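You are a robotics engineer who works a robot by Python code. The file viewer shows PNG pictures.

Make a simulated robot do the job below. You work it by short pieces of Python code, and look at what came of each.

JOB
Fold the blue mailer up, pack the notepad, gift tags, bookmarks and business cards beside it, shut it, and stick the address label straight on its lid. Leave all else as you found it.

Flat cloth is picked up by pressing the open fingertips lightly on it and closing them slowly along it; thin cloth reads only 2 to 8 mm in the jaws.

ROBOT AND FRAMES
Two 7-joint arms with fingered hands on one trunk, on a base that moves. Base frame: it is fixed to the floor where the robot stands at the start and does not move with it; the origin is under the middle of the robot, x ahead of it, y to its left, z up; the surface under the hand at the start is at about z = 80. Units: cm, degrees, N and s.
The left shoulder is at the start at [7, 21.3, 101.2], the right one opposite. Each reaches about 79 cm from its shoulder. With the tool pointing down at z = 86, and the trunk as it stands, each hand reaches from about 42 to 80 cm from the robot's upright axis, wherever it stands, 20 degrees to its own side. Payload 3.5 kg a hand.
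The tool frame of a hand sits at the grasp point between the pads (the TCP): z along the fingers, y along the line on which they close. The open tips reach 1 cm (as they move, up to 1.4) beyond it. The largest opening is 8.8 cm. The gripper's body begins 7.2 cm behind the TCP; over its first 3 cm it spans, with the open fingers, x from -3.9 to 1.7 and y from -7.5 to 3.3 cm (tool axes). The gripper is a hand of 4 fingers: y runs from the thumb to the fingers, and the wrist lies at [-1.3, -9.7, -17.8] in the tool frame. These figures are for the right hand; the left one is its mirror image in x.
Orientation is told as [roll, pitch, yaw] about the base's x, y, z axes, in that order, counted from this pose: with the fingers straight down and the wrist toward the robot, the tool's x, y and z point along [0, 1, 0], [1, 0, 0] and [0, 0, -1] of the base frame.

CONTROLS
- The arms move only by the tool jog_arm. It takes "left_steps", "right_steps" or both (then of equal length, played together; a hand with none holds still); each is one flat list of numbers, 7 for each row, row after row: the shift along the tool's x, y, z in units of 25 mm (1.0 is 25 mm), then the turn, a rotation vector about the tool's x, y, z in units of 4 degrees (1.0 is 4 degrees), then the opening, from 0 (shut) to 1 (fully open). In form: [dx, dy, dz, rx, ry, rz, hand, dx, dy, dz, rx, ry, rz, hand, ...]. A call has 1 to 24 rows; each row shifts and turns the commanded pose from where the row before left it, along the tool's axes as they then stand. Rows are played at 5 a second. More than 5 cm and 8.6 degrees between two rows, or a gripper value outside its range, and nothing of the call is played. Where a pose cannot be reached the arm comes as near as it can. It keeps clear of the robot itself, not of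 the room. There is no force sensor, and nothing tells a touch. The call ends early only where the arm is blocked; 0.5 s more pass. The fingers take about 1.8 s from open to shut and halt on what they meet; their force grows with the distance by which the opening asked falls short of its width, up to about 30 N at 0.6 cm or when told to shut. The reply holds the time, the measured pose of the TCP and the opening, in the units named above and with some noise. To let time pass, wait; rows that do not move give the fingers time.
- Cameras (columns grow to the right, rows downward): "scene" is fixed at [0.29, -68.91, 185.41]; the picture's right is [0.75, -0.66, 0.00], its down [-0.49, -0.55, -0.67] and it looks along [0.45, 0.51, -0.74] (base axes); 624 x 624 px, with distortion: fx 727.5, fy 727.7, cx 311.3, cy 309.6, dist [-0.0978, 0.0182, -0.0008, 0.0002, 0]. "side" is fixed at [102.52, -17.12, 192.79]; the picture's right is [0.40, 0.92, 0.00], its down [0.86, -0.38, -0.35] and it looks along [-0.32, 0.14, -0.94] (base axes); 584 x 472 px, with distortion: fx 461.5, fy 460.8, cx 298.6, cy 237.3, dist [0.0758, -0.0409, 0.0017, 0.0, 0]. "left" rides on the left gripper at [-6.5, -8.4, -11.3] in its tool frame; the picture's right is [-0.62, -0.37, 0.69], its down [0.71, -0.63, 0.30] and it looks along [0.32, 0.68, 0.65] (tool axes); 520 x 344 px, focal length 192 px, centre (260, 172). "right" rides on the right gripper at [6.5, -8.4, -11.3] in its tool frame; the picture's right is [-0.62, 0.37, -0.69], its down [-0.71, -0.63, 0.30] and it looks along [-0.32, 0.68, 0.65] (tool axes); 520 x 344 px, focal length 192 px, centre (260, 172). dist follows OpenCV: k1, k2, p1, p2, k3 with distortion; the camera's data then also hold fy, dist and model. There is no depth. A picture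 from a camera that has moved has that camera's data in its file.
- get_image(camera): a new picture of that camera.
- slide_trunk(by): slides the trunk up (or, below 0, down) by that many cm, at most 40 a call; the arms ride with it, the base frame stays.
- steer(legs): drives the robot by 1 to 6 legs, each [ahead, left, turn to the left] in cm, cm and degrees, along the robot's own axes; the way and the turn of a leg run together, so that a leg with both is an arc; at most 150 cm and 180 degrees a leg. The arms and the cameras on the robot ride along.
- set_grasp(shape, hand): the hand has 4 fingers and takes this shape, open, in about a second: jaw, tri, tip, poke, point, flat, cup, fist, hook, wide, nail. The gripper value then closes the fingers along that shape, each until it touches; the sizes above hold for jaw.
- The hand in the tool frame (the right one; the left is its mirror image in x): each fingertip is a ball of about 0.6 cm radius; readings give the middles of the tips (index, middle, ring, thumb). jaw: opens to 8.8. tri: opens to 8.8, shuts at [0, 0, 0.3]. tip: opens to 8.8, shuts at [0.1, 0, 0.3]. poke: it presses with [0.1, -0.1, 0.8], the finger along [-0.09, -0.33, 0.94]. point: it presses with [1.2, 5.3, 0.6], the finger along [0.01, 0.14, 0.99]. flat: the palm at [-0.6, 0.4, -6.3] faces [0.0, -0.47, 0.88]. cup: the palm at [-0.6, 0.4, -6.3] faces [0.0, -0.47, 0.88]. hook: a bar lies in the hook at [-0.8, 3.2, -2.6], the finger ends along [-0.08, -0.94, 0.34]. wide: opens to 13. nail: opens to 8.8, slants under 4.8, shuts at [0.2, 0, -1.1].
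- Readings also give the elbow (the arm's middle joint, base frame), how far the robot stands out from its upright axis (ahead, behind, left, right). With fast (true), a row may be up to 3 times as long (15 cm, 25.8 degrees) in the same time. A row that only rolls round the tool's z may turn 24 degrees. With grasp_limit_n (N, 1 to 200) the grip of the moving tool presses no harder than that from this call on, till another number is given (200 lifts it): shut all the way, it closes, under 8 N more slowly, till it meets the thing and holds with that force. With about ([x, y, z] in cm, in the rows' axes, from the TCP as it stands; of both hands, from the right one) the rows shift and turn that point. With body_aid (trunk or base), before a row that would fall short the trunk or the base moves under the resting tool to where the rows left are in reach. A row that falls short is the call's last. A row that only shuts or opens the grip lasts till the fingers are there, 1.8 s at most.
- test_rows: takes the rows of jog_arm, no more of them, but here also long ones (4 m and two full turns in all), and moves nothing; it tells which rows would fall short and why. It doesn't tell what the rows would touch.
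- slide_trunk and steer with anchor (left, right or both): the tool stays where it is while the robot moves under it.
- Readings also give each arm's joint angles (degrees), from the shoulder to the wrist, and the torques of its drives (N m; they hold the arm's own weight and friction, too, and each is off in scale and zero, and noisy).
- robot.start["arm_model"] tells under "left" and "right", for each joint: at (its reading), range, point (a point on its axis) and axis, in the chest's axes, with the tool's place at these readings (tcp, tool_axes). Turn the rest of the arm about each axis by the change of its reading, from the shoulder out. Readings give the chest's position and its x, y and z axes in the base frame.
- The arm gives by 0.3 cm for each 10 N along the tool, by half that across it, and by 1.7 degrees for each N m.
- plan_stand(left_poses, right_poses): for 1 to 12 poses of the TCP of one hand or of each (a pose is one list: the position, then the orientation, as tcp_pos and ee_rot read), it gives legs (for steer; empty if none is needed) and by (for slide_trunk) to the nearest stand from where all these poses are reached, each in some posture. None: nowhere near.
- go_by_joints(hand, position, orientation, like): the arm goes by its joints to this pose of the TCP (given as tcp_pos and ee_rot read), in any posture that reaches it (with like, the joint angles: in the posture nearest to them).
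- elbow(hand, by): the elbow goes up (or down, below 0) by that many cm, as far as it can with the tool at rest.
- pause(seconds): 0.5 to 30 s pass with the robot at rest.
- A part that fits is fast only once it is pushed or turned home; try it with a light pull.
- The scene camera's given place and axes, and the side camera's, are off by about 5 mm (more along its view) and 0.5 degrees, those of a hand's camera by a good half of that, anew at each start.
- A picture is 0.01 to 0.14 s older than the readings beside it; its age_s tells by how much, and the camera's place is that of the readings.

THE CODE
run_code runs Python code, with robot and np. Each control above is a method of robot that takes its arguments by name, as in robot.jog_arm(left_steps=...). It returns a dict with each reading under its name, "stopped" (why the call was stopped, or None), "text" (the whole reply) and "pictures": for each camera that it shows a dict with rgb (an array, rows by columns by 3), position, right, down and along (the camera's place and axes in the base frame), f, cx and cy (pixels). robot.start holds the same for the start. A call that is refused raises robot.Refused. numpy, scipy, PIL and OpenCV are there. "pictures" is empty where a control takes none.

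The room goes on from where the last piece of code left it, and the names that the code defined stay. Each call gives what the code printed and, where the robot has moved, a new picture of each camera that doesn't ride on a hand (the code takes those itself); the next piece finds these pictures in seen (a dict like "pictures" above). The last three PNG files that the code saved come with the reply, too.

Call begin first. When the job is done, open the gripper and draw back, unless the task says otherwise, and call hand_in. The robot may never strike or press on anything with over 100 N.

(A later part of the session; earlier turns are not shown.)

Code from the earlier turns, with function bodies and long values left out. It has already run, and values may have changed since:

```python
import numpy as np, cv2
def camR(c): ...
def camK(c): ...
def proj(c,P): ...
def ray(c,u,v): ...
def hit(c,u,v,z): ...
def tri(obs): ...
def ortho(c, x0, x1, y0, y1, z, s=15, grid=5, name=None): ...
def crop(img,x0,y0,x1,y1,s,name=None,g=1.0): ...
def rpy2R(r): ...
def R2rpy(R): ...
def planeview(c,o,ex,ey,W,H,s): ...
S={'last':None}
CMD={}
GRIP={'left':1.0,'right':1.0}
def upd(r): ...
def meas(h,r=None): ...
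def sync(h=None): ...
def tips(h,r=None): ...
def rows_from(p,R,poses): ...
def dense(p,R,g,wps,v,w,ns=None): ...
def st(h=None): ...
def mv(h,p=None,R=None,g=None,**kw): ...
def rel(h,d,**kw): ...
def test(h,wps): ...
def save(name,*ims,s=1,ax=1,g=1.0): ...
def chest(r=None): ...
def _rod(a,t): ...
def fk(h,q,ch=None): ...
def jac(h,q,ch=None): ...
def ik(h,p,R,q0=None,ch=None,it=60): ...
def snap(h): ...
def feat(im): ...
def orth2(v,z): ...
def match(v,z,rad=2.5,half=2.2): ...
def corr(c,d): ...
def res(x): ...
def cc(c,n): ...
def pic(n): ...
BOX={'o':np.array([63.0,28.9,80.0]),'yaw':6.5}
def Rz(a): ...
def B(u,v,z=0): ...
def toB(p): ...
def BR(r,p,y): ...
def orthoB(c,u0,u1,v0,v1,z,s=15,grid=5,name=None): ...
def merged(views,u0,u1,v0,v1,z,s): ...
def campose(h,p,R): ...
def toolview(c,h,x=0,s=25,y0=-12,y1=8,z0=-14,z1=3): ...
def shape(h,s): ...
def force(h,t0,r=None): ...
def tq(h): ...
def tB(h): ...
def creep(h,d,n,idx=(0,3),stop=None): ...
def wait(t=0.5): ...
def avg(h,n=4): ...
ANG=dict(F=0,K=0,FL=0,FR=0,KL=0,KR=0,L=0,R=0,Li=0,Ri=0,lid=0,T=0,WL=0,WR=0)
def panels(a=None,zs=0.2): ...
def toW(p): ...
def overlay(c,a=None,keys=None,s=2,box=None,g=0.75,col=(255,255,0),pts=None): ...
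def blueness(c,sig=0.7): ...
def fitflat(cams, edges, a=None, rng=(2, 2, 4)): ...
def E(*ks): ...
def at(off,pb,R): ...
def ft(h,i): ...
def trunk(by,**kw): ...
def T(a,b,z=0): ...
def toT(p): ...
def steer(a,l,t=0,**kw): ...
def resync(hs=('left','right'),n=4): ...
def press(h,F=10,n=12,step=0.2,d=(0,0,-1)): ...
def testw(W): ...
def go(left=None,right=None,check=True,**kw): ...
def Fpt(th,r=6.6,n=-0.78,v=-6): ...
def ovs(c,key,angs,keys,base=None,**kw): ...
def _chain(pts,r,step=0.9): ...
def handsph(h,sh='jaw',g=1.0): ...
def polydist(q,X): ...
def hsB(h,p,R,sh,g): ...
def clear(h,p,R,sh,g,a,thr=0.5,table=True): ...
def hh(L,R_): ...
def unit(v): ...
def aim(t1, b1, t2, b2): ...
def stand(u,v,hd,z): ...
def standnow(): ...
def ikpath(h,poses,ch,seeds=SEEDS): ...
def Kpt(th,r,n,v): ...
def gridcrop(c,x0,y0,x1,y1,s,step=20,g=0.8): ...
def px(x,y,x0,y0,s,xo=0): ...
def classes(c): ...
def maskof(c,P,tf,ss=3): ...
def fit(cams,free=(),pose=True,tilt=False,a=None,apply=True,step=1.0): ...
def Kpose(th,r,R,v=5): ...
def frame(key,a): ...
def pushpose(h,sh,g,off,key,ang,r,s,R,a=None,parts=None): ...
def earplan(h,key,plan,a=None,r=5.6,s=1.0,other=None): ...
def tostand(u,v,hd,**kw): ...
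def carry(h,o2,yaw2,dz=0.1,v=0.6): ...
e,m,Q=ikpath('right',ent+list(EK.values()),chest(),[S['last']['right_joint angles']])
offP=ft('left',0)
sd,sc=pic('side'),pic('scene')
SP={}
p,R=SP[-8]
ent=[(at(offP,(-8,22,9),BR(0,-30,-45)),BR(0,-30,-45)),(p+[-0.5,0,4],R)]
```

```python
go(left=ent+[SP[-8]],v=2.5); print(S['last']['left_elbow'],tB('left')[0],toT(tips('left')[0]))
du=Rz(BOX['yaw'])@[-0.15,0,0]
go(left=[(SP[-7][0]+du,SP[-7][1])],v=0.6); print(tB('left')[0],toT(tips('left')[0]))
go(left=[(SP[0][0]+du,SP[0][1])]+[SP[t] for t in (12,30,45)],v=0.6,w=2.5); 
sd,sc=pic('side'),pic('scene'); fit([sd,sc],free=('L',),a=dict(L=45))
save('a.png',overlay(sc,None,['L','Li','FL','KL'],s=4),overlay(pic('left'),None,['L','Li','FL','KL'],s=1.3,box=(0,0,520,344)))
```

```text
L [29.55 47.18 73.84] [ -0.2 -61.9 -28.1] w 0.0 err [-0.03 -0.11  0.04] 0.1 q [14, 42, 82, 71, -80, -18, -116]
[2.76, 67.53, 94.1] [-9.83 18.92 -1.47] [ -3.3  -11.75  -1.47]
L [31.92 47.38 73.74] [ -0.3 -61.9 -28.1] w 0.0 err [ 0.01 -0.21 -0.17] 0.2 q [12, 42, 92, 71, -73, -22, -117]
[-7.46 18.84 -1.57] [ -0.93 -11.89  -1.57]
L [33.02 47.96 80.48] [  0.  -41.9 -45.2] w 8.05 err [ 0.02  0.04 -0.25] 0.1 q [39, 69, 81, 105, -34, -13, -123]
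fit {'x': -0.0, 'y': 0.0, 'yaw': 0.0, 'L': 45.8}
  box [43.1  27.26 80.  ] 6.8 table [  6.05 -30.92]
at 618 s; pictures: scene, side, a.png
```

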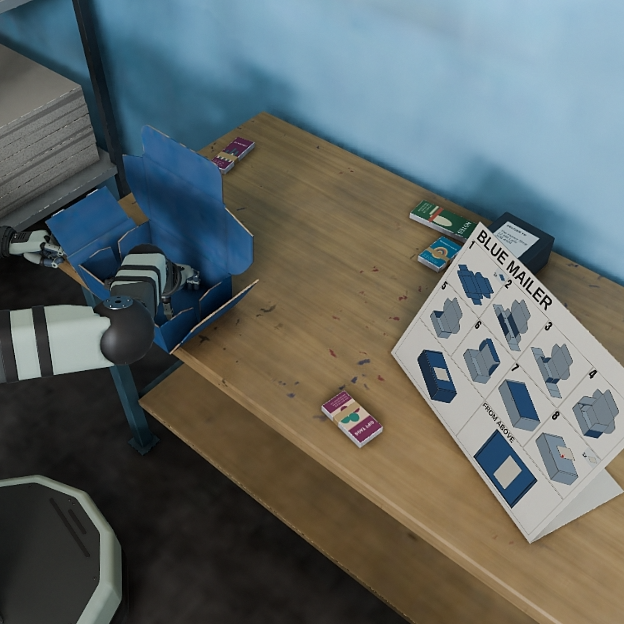

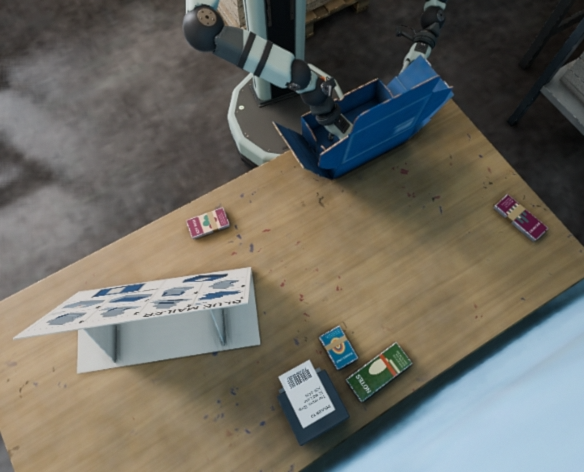

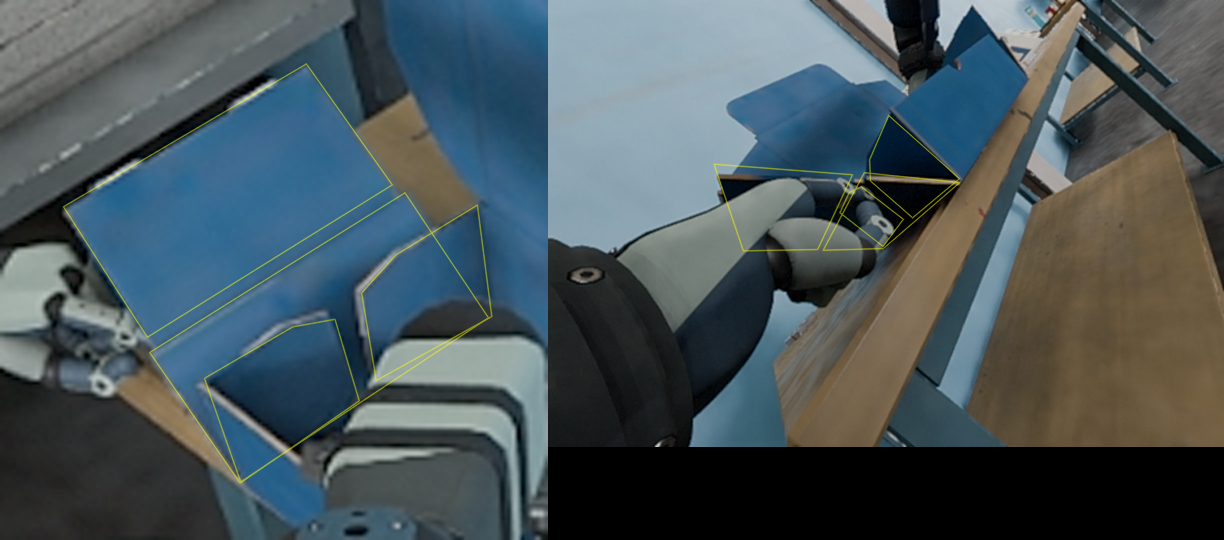

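```python
go(left=[SP[t] for t in (60,75,89)],v=0.6,w=2.5); wait()
sd,sc=pic('side'),pic('scene'); fit([sd,sc],free=('L',),a=dict(L=88)); a=overlay(sc,None,['L','Li','FL','KL'],s=3.5); b=overlay(pic('right'),None,['L','FL','KL'],s=1.2,box=(0,0,400,344))
go(left=[SP[t] for t in (75,60,45)],v=1,w=3,quiet=True)
R=BR(0,-40,-70); go(left=[(at(offP,(-8,23,4),SP[45][1]),SP[45][1]),(at(offP,(-4,30,8),R),R)],v=2); wait()
sd,sc=pic('side'),pic('scene'); fit([sd,sc],free=('L','K','F'),a=dict(L=55)); save('a.png',a,b,overlay(pic('left'),None,['L','Li','FL','KL','F'],s=1.2,box=(100,0,520,344)))
```

```text
L [35.28 44.62 83.73] [  0.1 -32.3 -59.2] w 8.05 err [ 0.02  0.04 -0.22] 0.3 q [57, 69, 82, 107, -5, -14, -120]
fit {'x': -0.0, 'y': 0.01, 'yaw': 0.46, 'L': 89.85}
  box [43.1  27.27 80.  ] 7.2 table [  6.05 -30.91]
L [34.45 60.72 84.39] [  0.  -40.  -62.6] w 0.01 err [-0.2   0.02 -0.18] 0.2 q [51, 77, 82, 82, -21, -53, -112]
fit {'x': 0.12, 'y': 0.02, 'yaw': -0.27, 'L': 55.64, 'K': 85.39, 'F': 87.19}
  box [43.21 27.29 80.  ] 7.0 table [  6.17 -30.91]
at 625 s; pictures: scene, side, a.png
```

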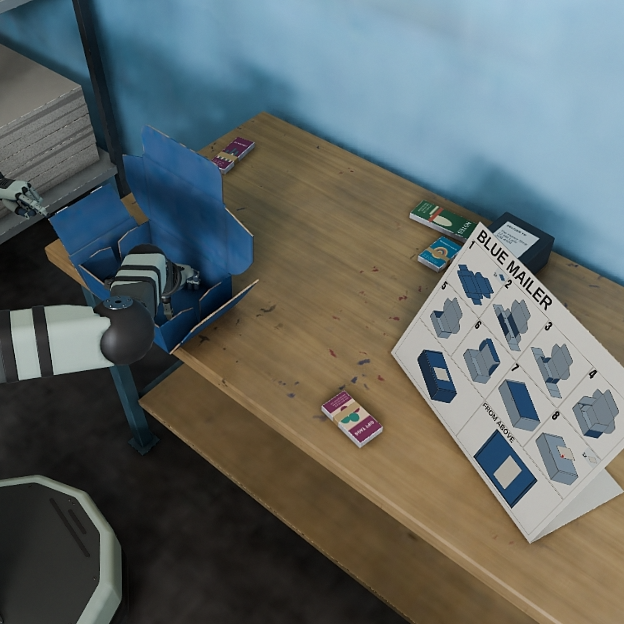

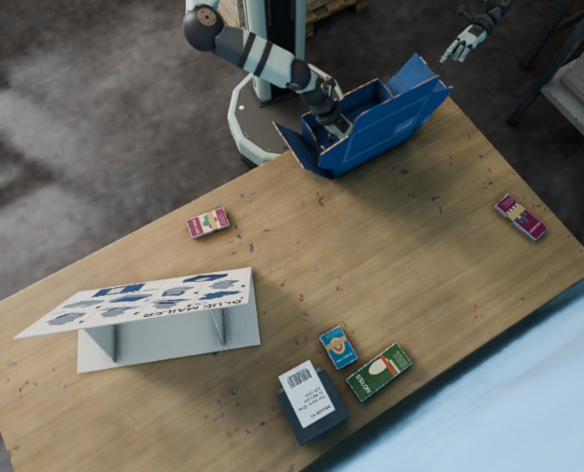

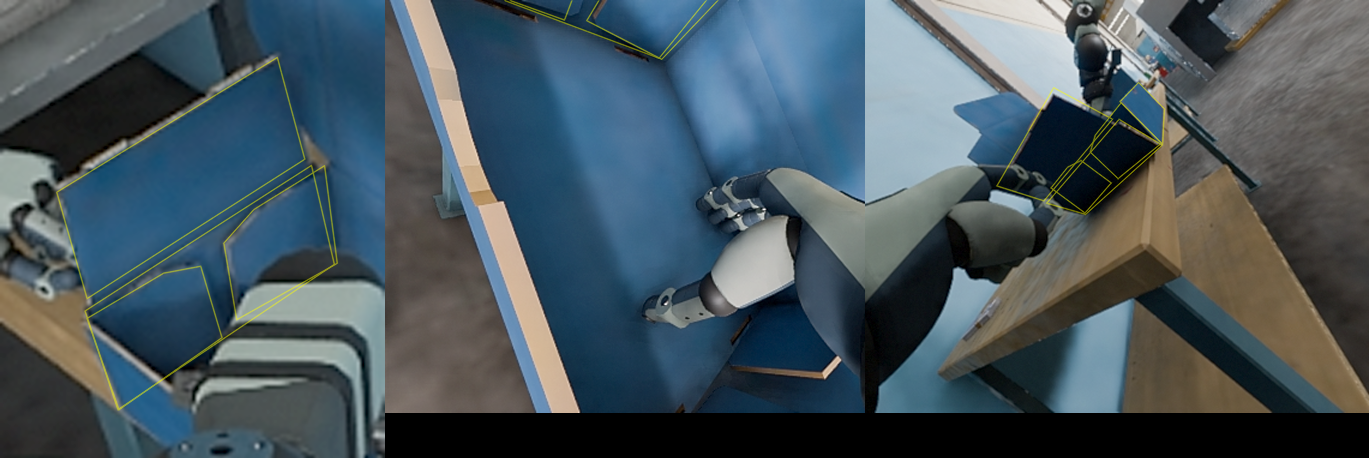

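```python
src=r'''
def rollplan(h,u0=-0.8,verbose=True):
    t=1 if h=='left' else -1; e_='L' if t>0 else 'R'; out={}
    def pose(sf,zf,g,pit):
        R=BR(0,pit,-90*t); return at((0,0.6+4.4*g,0.3),(u0,t*(12.6-sf),zf),R),R,g
    def tip(wall,psi,r):
        a={e_:wall,e_+'i':psi}; o,e,d,n=frame(e_+'i',a); q=o+d*r-n*0.75; return 12.6-t*q[1],q[2],a
    for name,wall,psi,r,g,pit in (('pre',44,0,5,1,-48),('w55',55,0,5,1,-48),('w72',70,6,5,1,-44),('w90',89,12,5.2,.95,-40),('45',90,45,5.2,.8,-32),('70',90,70,5.2,.72,-27)):
        s,z,a=tip(wall,psi,r); out[name]=(pose(s,z,g,pit),a)
    for psi,r,zt in ((90,5.2,6.3),(112,5.2,5.5),(135,5.2,4.5),(158,5.2,3.5),(172,5.2,3.1)):
        s,z,a=tip(90,psi,r); D=np.hypot(s+0.8,z-zt); out[str(psi)]=(pose(s,z,(D-1.25)/8.8,-np.degrees(np.arctan2(z-zt,s+0.8))+1.5),a)
    o='right' if t>0 else 'left'
    if verbose:
        for k,((p,R,g),a) in out.items():
            me=(p,R,'jaw',g); ot=(*meas(o),'jaw',GRIP[o])
            print(k,toB(p),round(g,2),round(R2rpy(R)[1]),clear(h,p,R,'jaw',g,a,0.35),'| hh',(hh(me,ot) if t>0 else hh(ot,me))[0],clear(o,*ot,a,1,False))
    return {k:v[0] for k,v in out.items()}
'''
open('lib12.py','w').write(src); exec(src)
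RP=rollplan('left'); shape('left','jaw'); print(tB('left'))
print(testw({'left':list(RP.values())})); print(ikpath('left',[v[:2] for v in RP.values()],chest(),[S['last']['left_joint angles']])[2].round()[::2])
```

```text
pre [-0.8  26.47  5.59] 1 -48 Li:mid-0.5,idx-0.5,ring-0.5 | hh 24.2 K:ring1.0
w55 [-0.8  24.58  7.4 ] 1 -48 Li:mid-0.3,idx-0.3,ring-0.2 | hh 22.5 K:ring1.0
w72 [-0.8  21.25  9.71] 1 -44 Li:midtip-0.0,idxtip0.0,ringtip0.2 | hh 19.4 K:ring1.0
w90 [-0.8  16.28 11.2 ] 0.95 -40 Li:idxtip-0.0,midtip0.0,ringtip0.2 | hh 14.9 K:ring1.0
45 [-0.8  12.84 11.03] 0.8 -32 Li:midtip-0.0,idxtip-0.0,ringtip0.3 | hh 11.7 K:ring1.0
70 [-0.8  11.06  9.71] 0.72 -27 Li:midtip-0.0,idxtip-0.0,ringtip0.3 | hh 9.5 K:ring1.0
90 [-0.8  10.29  8.19] 0.67 -24 L:thumbtip0.1 Li:idxtip0.0,midtip0.0,ringtip0.3 | hh 8.4 K:ring1.0
112 [-0.8  10.23  6.75] 0.62 -14 FL:thumbtip0.3 L:thumbtip0.1 Li:idxtip-0.0,midtip-0.0,ringtip0.2 | hh 7.7 K:ring1.0
135 [-0.8  10.59  5.24] 0.51 -6 FL:thumbtip0.3 L:thumbtip0.0 Li:idxtip-0.0,midtip-0.0,ringtip0.2 | hh 8.0 K:ring1.0
158 [-0.8  11.32  3.95] 0.33 -1 FL:thumbtip0.3 L:thumbtip0.0 Li:idxtip0.0,midtip0.0,ringtip0.1 | hh 8.7 K:ring1.0
172 [-0.8  11.88  3.44] 0.19 1 FL:thumbtip0.2 L:thumbtip-0.0 Li:midtip-0.0,idxtip0.0,ringtip0.0 | hh 9.4 K:ring1.0
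[[-3.68 30.35  7.56]
 [-2.44 31.02  7.14]
 [-1.31 31.88  6.97]
 [-5.92 37.18  1.34]]
every row is in reach
[[  56.   54.   85.   56.  -17.  -77. -110.]
 [  73.   57.   70.   74.  -16.  -62. -108.]
 [  89.   50.   59.   87.   -4.  -41. -108.]
 [  92.   43.   55.   86.    0.  -34. -107.]
 [  99.   33.   48.   86.   12.  -26. -105.]
 [ 100.   29.   45.   85.   15.  -25. -104.]]
at 626 s; pictures: scene, side
```

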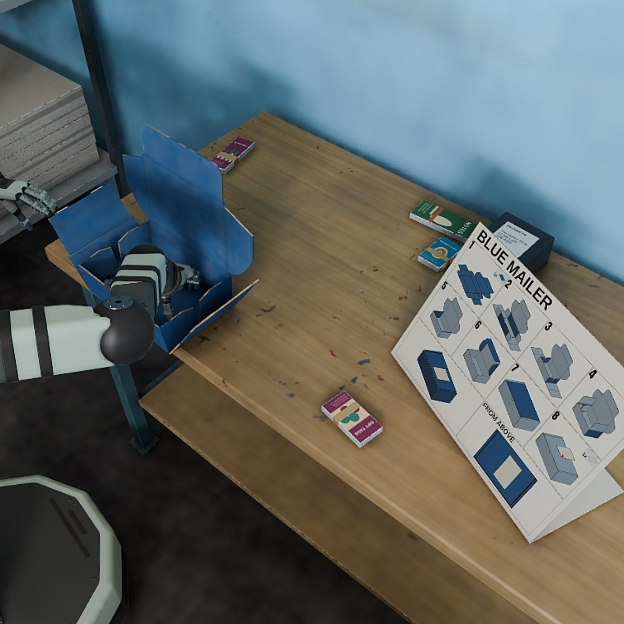

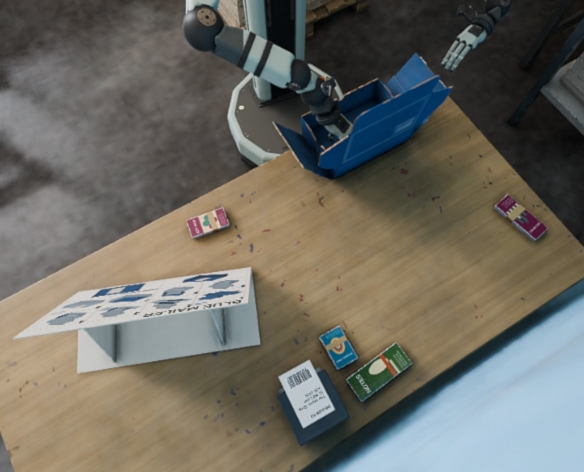

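```python
p,R,g=RP['pre']
go(left=[(p+Rz(BOX['yaw'])@[0,3,1],R,1),RP['pre']],v=2,quiet=True)
go(left=[RP[k] for k in ('w55','w72','w90','45')],v=0.7,w=2.5)
sd,sc=pic('side'),pic('scene'); a=overlay(sc,dict(L=90,Li=45),['L','Li'],s=4,box=(50,170,190,310)); b=overlay(pic('left'),dict(L=90,Li=45),['L','Li'],s=1.6,box=(100,0,520,344))
save('a.png',a,b); print(tB('left'))
```

```text
L [40.88 40.11 90.87] [ -0.2 -32.3 -82.9] w 6.06 err [ 0.01  0.17 -0.16] 0.3 q [85, 52, 67, 88, 3, -41, -112]
[[-1.3   9.8  12.61]
 [ 0.13  9.83 12.59]
 [ 1.46  9.81 12.86]
 [-0.76 15.95  8.71]]
at 633 s; pictures: scene, side, a.png
```

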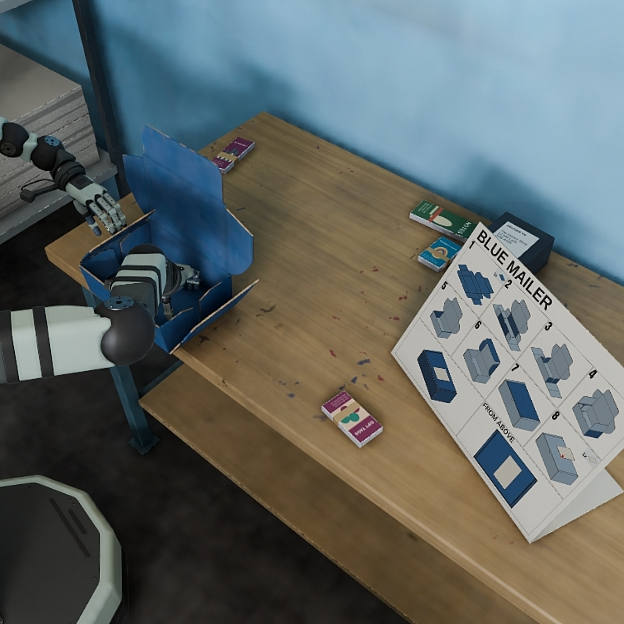

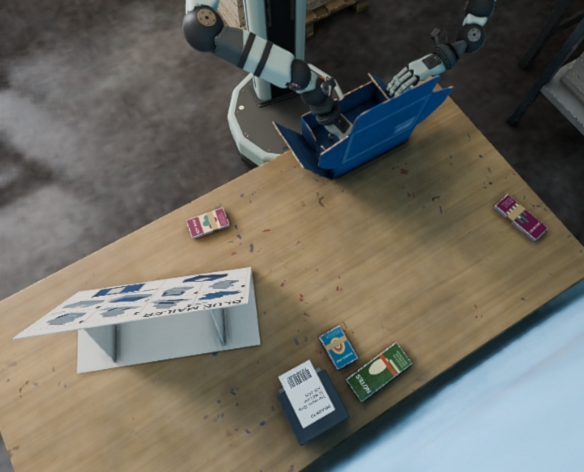

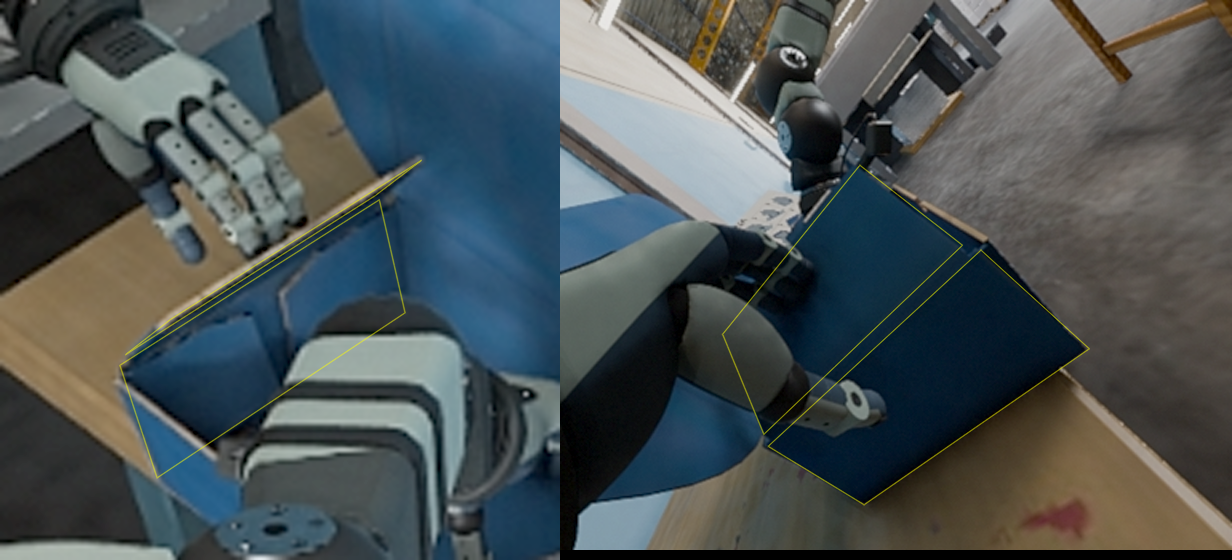

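```python
def look(h,a,keys,box):
    return overlay(pic('scene'),a,keys,s=3.2,box=box),overlay(pic(h),a,keys,s=1.3,box=(100,0,520,344) if h=='left' else (0,0,420,344))
go(left=[RP[k] for k in ('70','90')],v=0.6,w=2.5); print(tB('left'))
i1=look('left',dict(L=90,Li=90),['L','Li'],(50,170,190,310))
go(left=[RP[k] for k in ('112','135')],v=0.5,w=2.5); print(tB('left'))
i2=look('left',dict(L=90,Li=135),['L','Li'],(50,170,190,310))
save('a.png',np.hstack([i1[0][:447],i1[1][:447]]),np.hstack([i2[0][:447],i2[1][:447]]),ax=0)
```

```text
L [41.23 37.46 88.12] [  0.1 -23.9 -83. ] w 5.91 err [ 0.06  0.05 -0.07] 0.3 q [86, 46, 67, 87, 11, -33, -114]
[[-1.27  7.01  9.18]
 [ 0.12  7.    9.18]
 [ 1.57  7.08  9.56]
 [-0.78 13.5   6.49]]
L [41.12 37.74 85.18] [ -0.1  -5.8 -82.9] w 3.93 err [-0.02  0.04 -0.06] 0.2 q [93, 37, 60, 86, 23, -25, -112]
[[-1.26  8.03  5.14]
 [ 0.1   7.86  5.1 ]
 [ 1.43  8.16  5.33]
 [-0.94 13.07  4.73]]
at 637 s; pictures: scene, side, a.png
```

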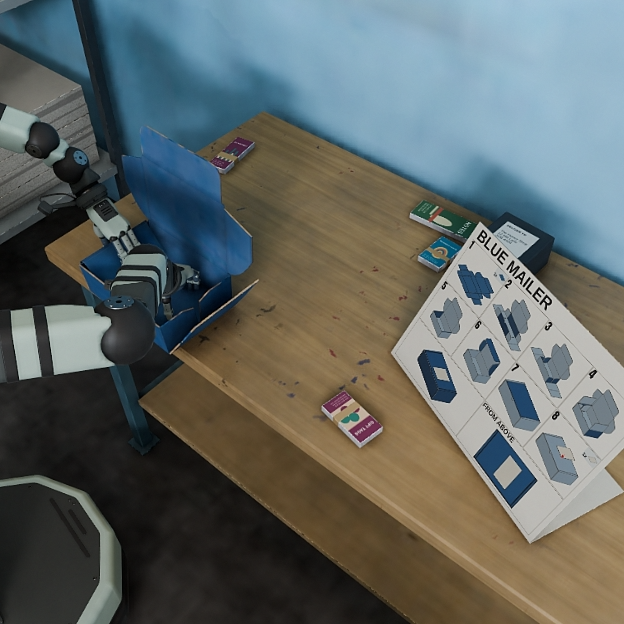

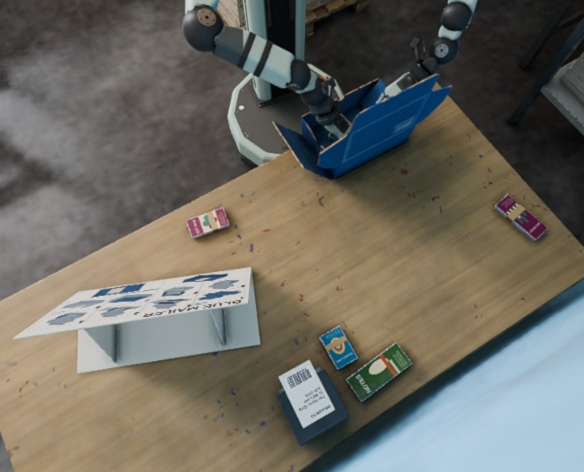

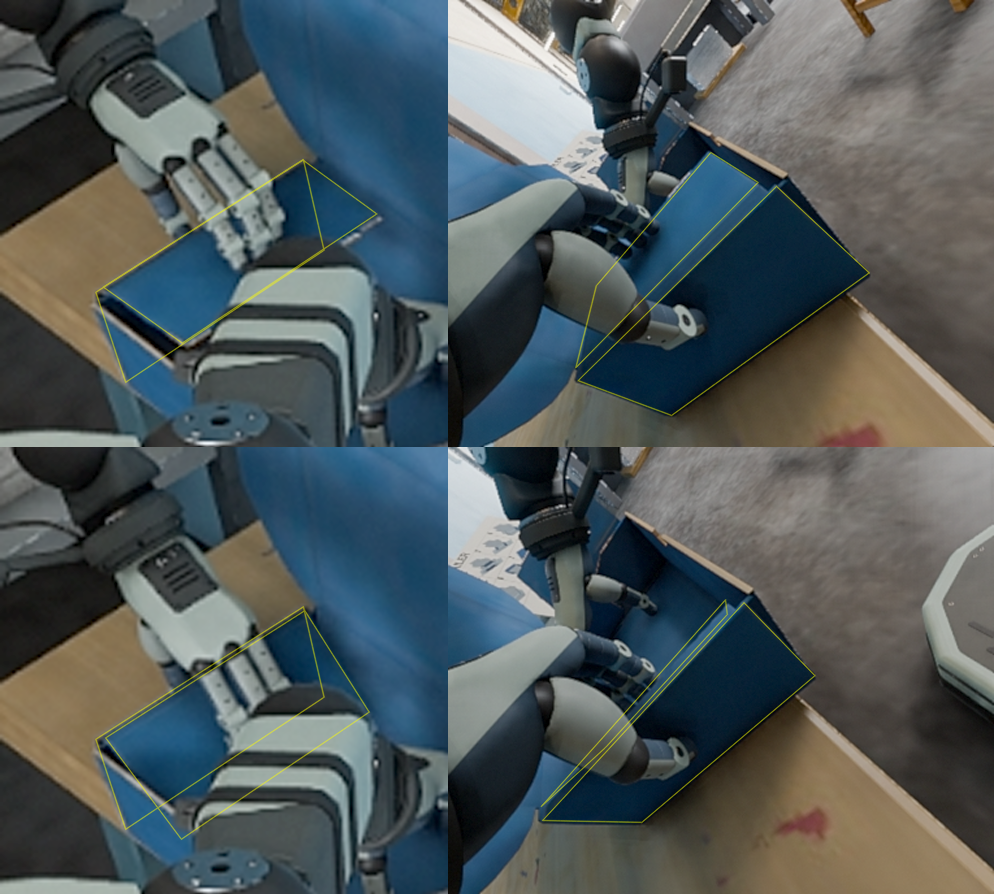

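```python
go(left=[RP[k] for k in ('158','172')],v=0.35,w=2); wait(); print(tB('left'))
a=overlay(pic('right'),dict(L=90,Li=172),['Li'],s=2,box=(0,0,400,150))
p,R,g=RP['172']; p2=B(-0.8,12.25,3.2)
go(left=[(p2,R,0.1)],v=0.2); mv('left',g=0.0,grasp_limit_n=30); wait(); print(tB('left'))
b=overlay(pic('right'),dict(L=90,Li=180),[],s=2,box=(0,0,400,150))
save('a.png',a,b,ax=0)
```

```text
L [41.1  38.81 83.7 ] [  0.1   1.  -83. ] w 2.38 err [ 0.12 -0.18  0.26] 0.4 q [95, 34, 57, 85, 27, -22, -111]
[[-1.35  9.97  3.41]
 [ 0.19  9.97  3.52]
 [ 1.59  9.96  3.73]
 [-0.7  13.1   3.61]]
L [41.   38.79 83.64] [  0.3   0.8 -83.1] w 2.13 err [ 0.06 -0.56  0.44] 0.7 q [95, 34, 57, 85, 26, -23, -111]
L [40.84 38.99 83.54] [  0.2   0.8 -83.3] w 1.99 err [-0.1  -0.36  0.34] 0.7 q [95, 34, 57, 85, 26, -23, -111]
[[-1.15 10.52  3.29]
 [-0.1  10.48  3.3 ]
 [ 1.36 10.34  3.61]
 [-0.92 13.03  3.45]]
at 642 s; pictures: scene, side, a.png
```

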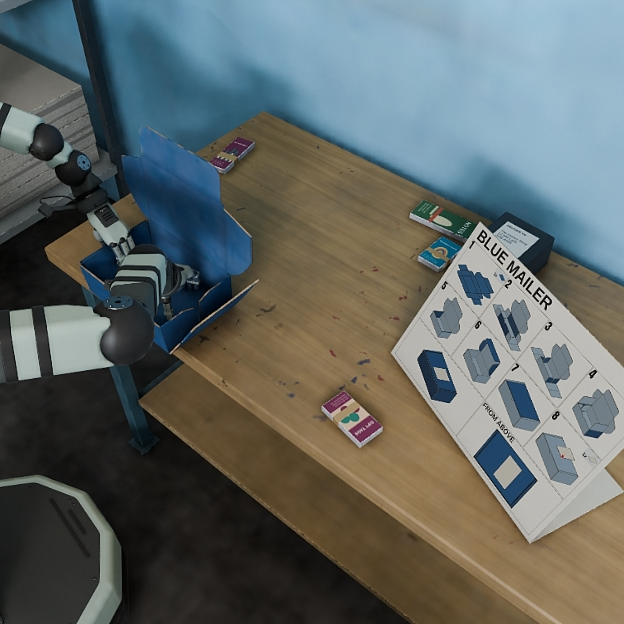

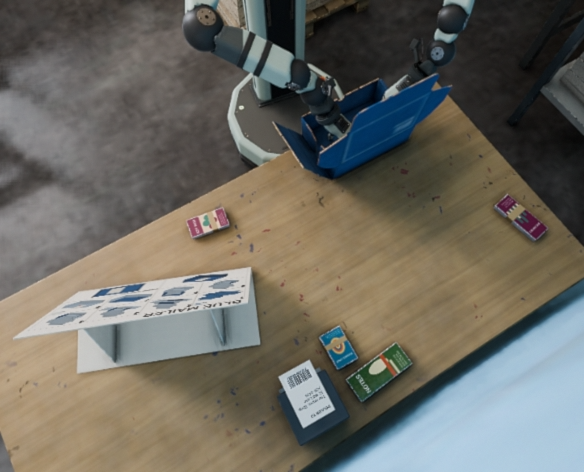

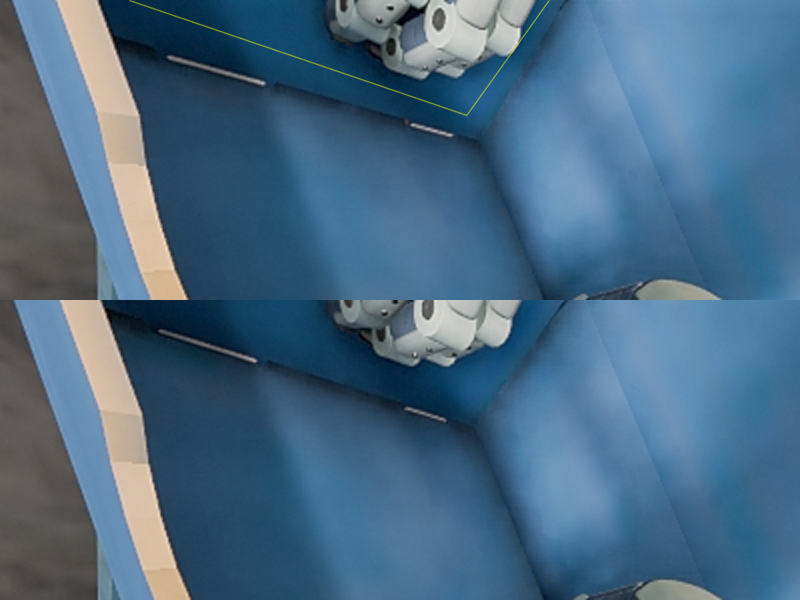

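```python
c=pic('right'); im=orthoB(c,-8,9,7,14,0.3,50,1); 
c2=pic('left'); save('a.png',(255*(im/255.)**0.7).astype(np.uint8),overlay(c2,dict(L=90,Li=180),['L'],s=1.5,box=(100,0,520,344)))
print(force('left',tq('left')),S['last']['left_fingertips'])
```

```text
[0. 0. 0.] [[-0.19, 1.44, 0.21], [0.86, 1.47, 0.2], [2.32, 1.6, -0.11], [0.03, -1.08, 0.09]]
at 643 s; pictures: a.png
```

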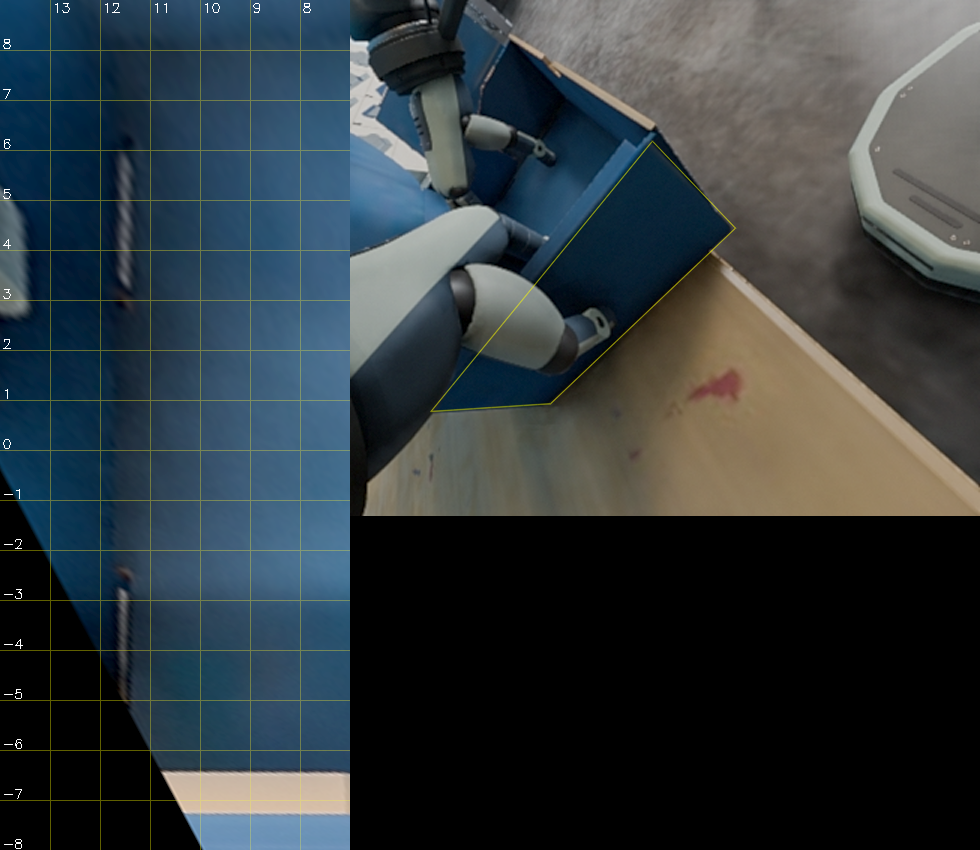

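```python
go(left=[(B(-0.8,11.9,3.5),None,0.45)],grasp_limit_n=200); wait(1)
c=pic('right'); im=orthoB(c,-8,9,7,14,0.3,35,1)
go(left=[(B(-0.8,11.9,11),None,0.45),(B(-3,16,15),BR(0,0,-60))],v=1.5); wait()
ANG.update(L=90,Li=180)
c2=pic('left'); save('a.png',(255*(im/255.)**0.7).astype(np.uint8),overlay(c2,None,['L','F'],s=1.7,box=(100,0,520,344)))
```

```text
L [40.97 39.23 83.36] [ -0.1   1.4 -82.7] w 1.57 err [-0.01  0.22 -0.14] 0.4 q [95, 34, 57, 85, 27, -22, -111]
L [38.22 43.01 95.02] [  0.1  -0.1 -52.9] w 3.96 err [-0.08  0.2   0.02] 0.2 q [111, 53, 64, 114, 40, -2, -80]
at 648 s; pictures: scene, side, a.png
```

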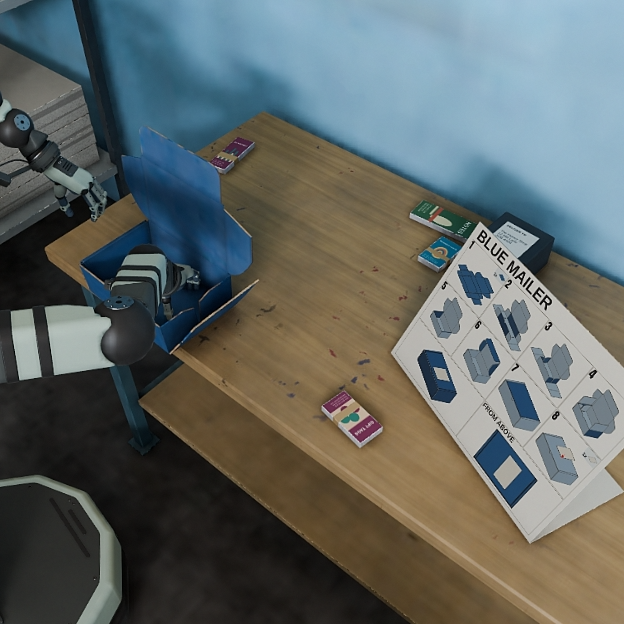

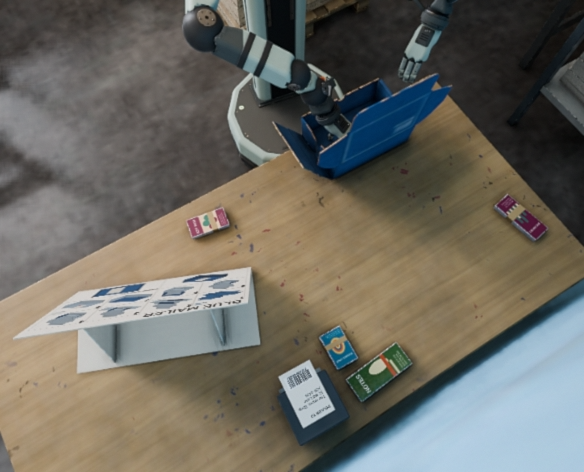

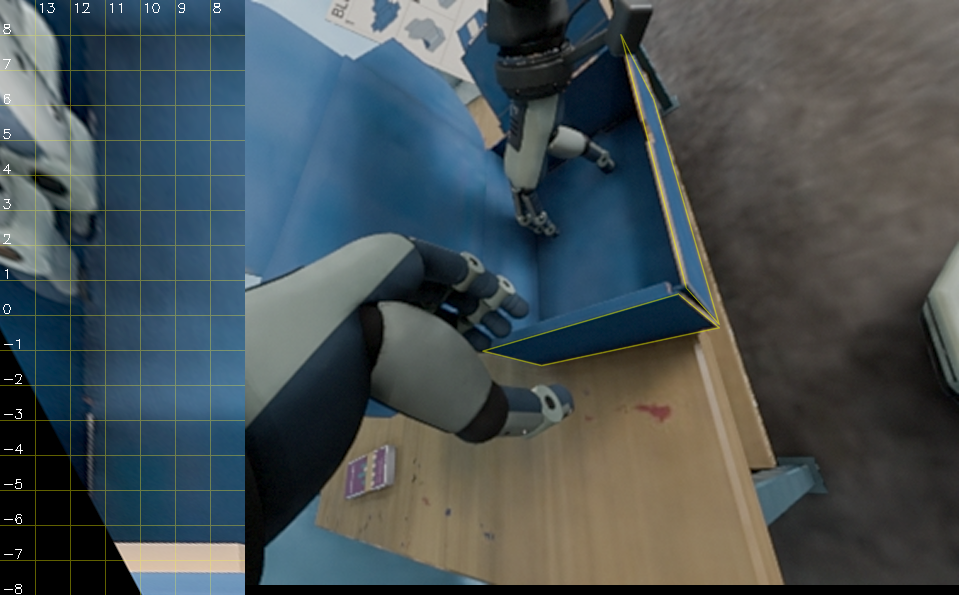

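```python
go(right=[(CMD['right'][0]+[0,0,2.5],None),(B(0,0,6),BR(0,5,40),0.5)],left=[(B(-5,24,17),BR(0,0,-55))],v=1.5); wait()
c=pic('right'); im=orthoB(c,-8,9,8,14,0.3,35,1)
save('a.png',(255*(im/255.)**0.6).astype(np.uint8),crop(c['rgb'],0,0,400,260,2.2,g=0.6))
```

```text
L [35.22 50.53 96.93] [ -0.3  -0.1 -48.2] w 3.96 err [-0.13  0.02 -0.07] 0.4 q [119, 69, 61, 120, 47, -5, -83]
R [43.25 27.32 85.98] [-0.2  5.2 47.1] w 4.35 err [ 0.04  0.03 -0.02] 0.3 q [89, 21, 77, 85, 46, 8, -76]
at 650 s; pictures: scene, side, a.png
```

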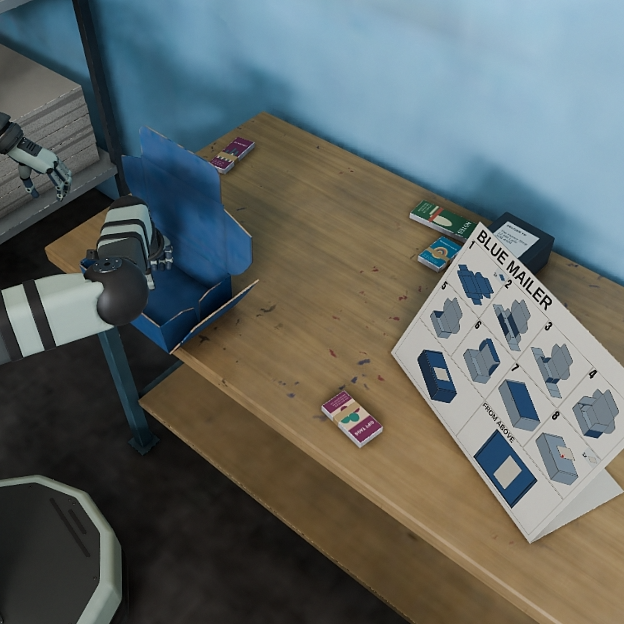

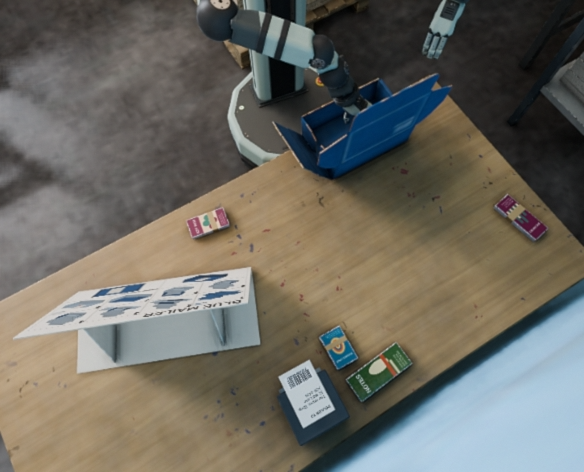

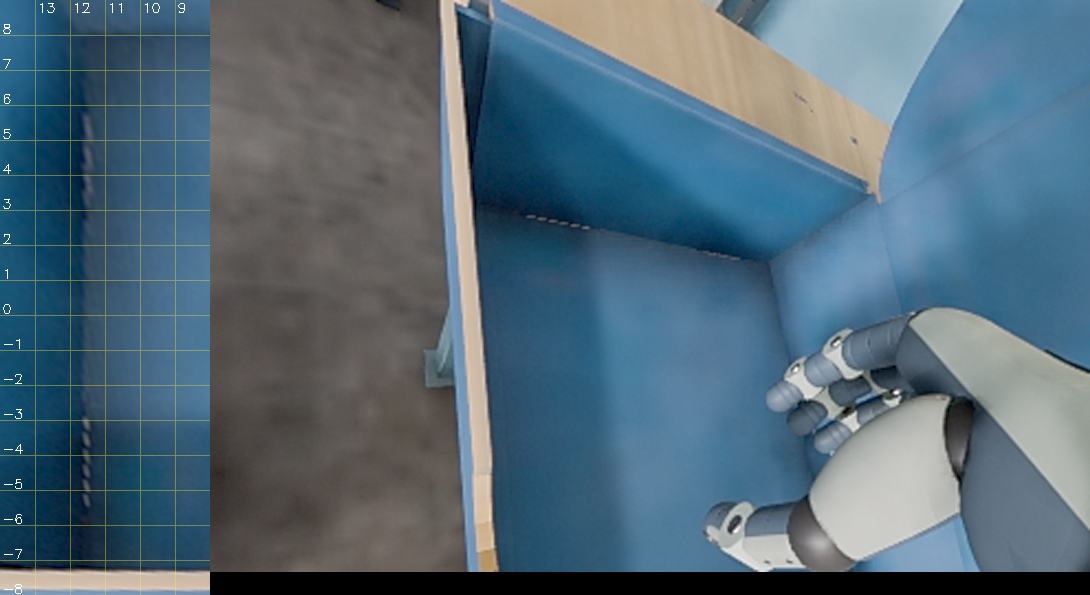

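```python
go(right=[(B(-1,-2,17),BR(0,0,35),0.8),(B(-3,-24,20),BR(0,-15,65),1.0),(B(-2,-33,14),BR(0,-30,80))],left=[(B(-3,12,16),BR(0,0,-35),0.85)],v=2.5)
tostand(-51,-9,9,anchor='both'); resync()
go(left=[(B(-0.5,4.5,14),BR(0,0,-28)),(B(1,4.5,5),None),(B(1,4.5,2),None)]); press('left',16)
sd,sc=pic('side'),pic('scene'); fit([sd,sc],free=('R','K','F'))
RP=rollplan('right'); p,R,g=RP['pre']; ent=[(p+Rz(BOX['yaw'])@[0,-4,2],R,1)]
print(testw({'right':ent+list(RP.values())})); Q=ikpath('right',[v[:2] for v in ent+list(RP.values())],chest(),[S['last']['right_joint angles']])[2]; print(Q.round()[::2],fk('right',Q[0])[2][[3,5]])
```

```text
Traceback (most recent call last):
  File "code100", line 2, in <module>
    go(right=[(B(-1,-2,17),BR(0,0,35),0.8),(B(-3,-24,20),BR(0,-15,65),1.0),(B(-2,-33,14),BR(0,-30,80))],left=[(B(-3,12,16),BR(0,0,-35),0.85)],v=2.5)
    ~~^^^^^^^^^^^^^^^^^^^^^^^^^^^^^^^^^^^^^^^^^^^^^^^^^^^^^^^^^^^^^^^^^^^^^^^^^^^^^^^^^^^^^^^^^^^^^^^^^^^^^^^^^^^^^^^^^^^^^^^^^^^^^^^^^^^^^^^^^^^^^^
RuntimeError: not played: right hand would fall short: row 3 (row 3: the arm is stretched; short by 0.6 cm and 1.0 degrees; the last pose is in reach with the trunk moved by -5.0 cm; with body_aid the robot looks for a place from which the rows are in reach)
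at 650 s; pictures: scene, side
```

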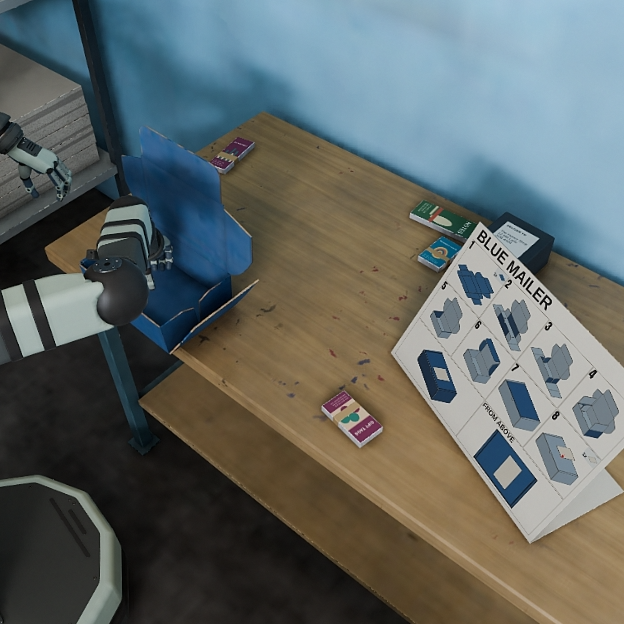

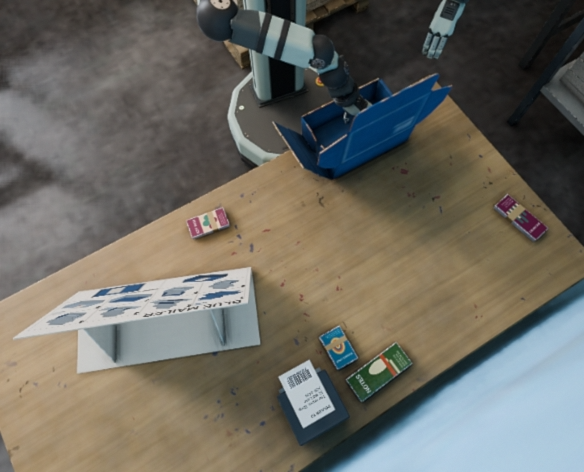

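```python
go(right=[(B(-1,-2,17),BR(0,0,35),0.8),(B(-3,-22,20),BR(0,-15,65),1.0),(B(-2,-28,19),BR(0,-20,75))],left=[(B(-3,12,16),BR(0,0,-35),0.85)],v=2.5)
tostand(-51,-9,9,anchor='both'); resync()
go(left=[(B(-0.5,4.5,14),BR(0,0,-28)),(B(1,4.5,5),None),(B(1,4.5,2),None)]); press('left',16)
sd,sc=pic('side'),pic('scene'); fit([sd,sc],free=('R','K','F'))
RP=rollplan('right'); p,R,g=RP['pre']; ent=[(B(-1,-33,14),BR(0,-32,85),1),(p+Rz(BOX['yaw'])@[0,-4,2],R,1)]
print(testw({'right':ent+list(RP.values())})); Q=ikpath('right',[v[:2] for v in ent+list(RP.values())],chest(),[S['last']['right_joint angles']])[2]; print(Q.round()[::2],fk('right',Q[0])[2][[3,5]],fk('right',Q[1])[2][[3,5]])
```

```text
L [38.74 38.75 95.98] [ -0.1   0.1 -27.9] w 7.42 err [-0.04 -0.09 -0.02] 0.2 q [114, 41, 66, 119, 50, 16, -42]
R [44.54 -0.82 99.3 ] [ -0.1 -20.   81.8] w 8.69 err [-0.08 -0.07  0.3 ] 0.2 q [104, 48, 63, 56, 45, -69, -138]
leg [  1.62 -17.12] 17.25471477094826 ends at table a,b [-45.01 -38.8 ]
steer None [-6.76, 12.37, 16.2]
[-51.   -9.    9.2 116.9]
L [43.57 31.87 82.02] [ -0.2   0.2 -21. ] w 7.42 err [-0.09 -0.01  0.02] 0.3 q [93, 26, 59, 94, 28, 17, -65]
press left steps 9 F 19.6 give 1.02 tips z [1.04 1.08 1.32 0.85]
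fit {'x': -0.1, 'y': -0.06, 'yaw': -0.11, 'R': 52.93, 'K': 86.2, 'F': 88.98}
  box [43.11 27.23 80.  ] 6.8 table [  6.06 -30.95]
pre [ -0.8  -26.47   5.59] 1 -48 Ri:idx-0.5,mid-0.5,ring-0.5 | hh 24.5 K:ring0.8
w55 [ -0.8  -24.58   7.4 ] 1 -48 Ri:idx-0.3,mid-0.3,ring-0.2 | hh 22.8 K:ring0.8
w72 [ -0.8  -21.25   9.71] 1 -44 Ri:idxtip0.0,midtip0.0,ringtip0.2 | hh 19.6 K:ring0.8
w90 [ -0.8  -16.28  11.2 ] 0.95 -40 Ri:idxtip-0.0,midtip-0.0,ringtip0.2 | hh 15.1 K:ring0.8
45 [ -0.8  -12.84  11.03] 0.8 -32 Ri:idxtip-0.0,midtip-0.0,ringtip0.3 | hh 12.0 K:ring0.8
70 [ -0.8  -11.06   9.71] 0.72 -27 Ri:idxtip-0.0,midtip-0.0,ringtip0.3 | hh 9.8 K:ring0.8
90 [ -0.8  -10.29   8.19] 0.67 -24 R:thumbtip0.1 Ri:idxtip0.0,midtip0.0,ringtip0.3 | hh 8.7 K:ring0.8
112 [ -0.8  -10.23   6.75] 0.62 -14 R:thumbtip0.1 Ri:midtip-0.0,idxtip-0.0,ringtip0.2 | hh 8.0 K:ring0.8
135 [ -0.8  -10.59   5.24] 0.51 -6 R:thumbtip0.0 Ri:idxtip-0.0,midtip-0.0,ringtip0.2 | hh 8.3 K:ring0.8
158 [ -0.8  -11.32   3.95] 0.33 -1 R:thumbtip0.0 Ri:idxtip0.0,midtip0.0,ringtip0.1 | hh 9.0 K:ring0.8
172 [ -0.8  -11.88   3.44] 0.19 1 R:thumbtip-0.0 Ri:idxtip-0.0,midtip-0.0,ringtip0.0 | hh 9.7 K:ring0.8
every row is in reach
[[  91.   77.   69.   84.   23.  -61. -128.]
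 [  56.   60.   84.   66.  -17.  -73. -111.]
 [  73.   62.   70.   82.  -13.  -58. -111.]
 [  89.   54.   62.   93.    1.  -38. -111.]
 [  91.   47.   59.   93.    5.  -30. -110.]
 [  98.   38.   53.   92.   17.  -22. -107.]
 [ 100.   34.   50.   91.   21.  -20. -106.]] [[ 22.58 -30.82 116.1 ]
 [ 47.89 -23.24 103.94]] [[ 25.22 -26.94 108.09]
 [ 49.56 -22.53  92.29]]
at 669 s; pictures: scene, side
```

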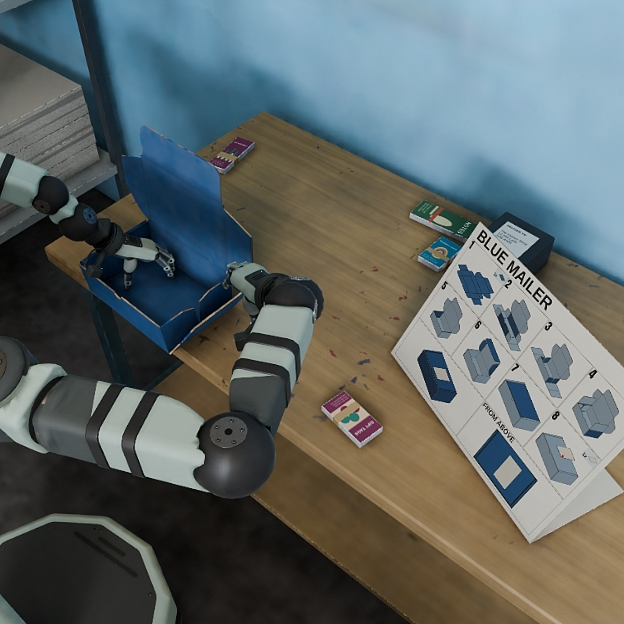

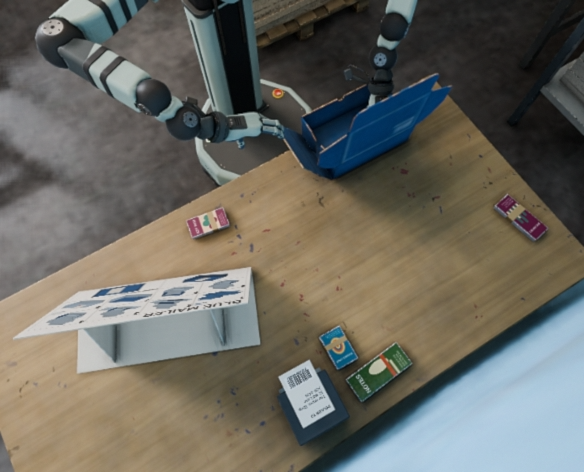

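```python
go(right=ent+[RP['pre']],v=2,quiet=True)
go(right=[RP[k] for k in ('w55','w72','w90','45')],v=0.7,w=2.5,quiet=True)
i1=look('right',dict(R=90,Ri=45),['R','Ri'],(130,230,270,370))
go(right=[RP[k] for k in ('70','90')],v=0.6,w=2.5); print(tB('right'))
i2=look('right',dict(R=90,Ri=90),['R','Ri'],(130,230,270,370))
save('a.png',np.hstack([i1[0][:447],i1[1][:447]]),np.hstack([i2[0][:447],i2[1][:447]]),ax=0)
```

```text
R [43.7  16.91 88.21] [ -0.1 -23.5  97. ] w 5.83 err [ 0.15 -0.01  0.02] 0.2 q [80, 50, 79, 93, 21, -29, -119]
[[ -1.13  -6.89   9.37]
 [  0.16  -6.9    9.39]
 [  1.67  -6.96   9.67]
 [ -0.65 -13.61   6.55]]
at 679 s; pictures: scene, side, a.png
```

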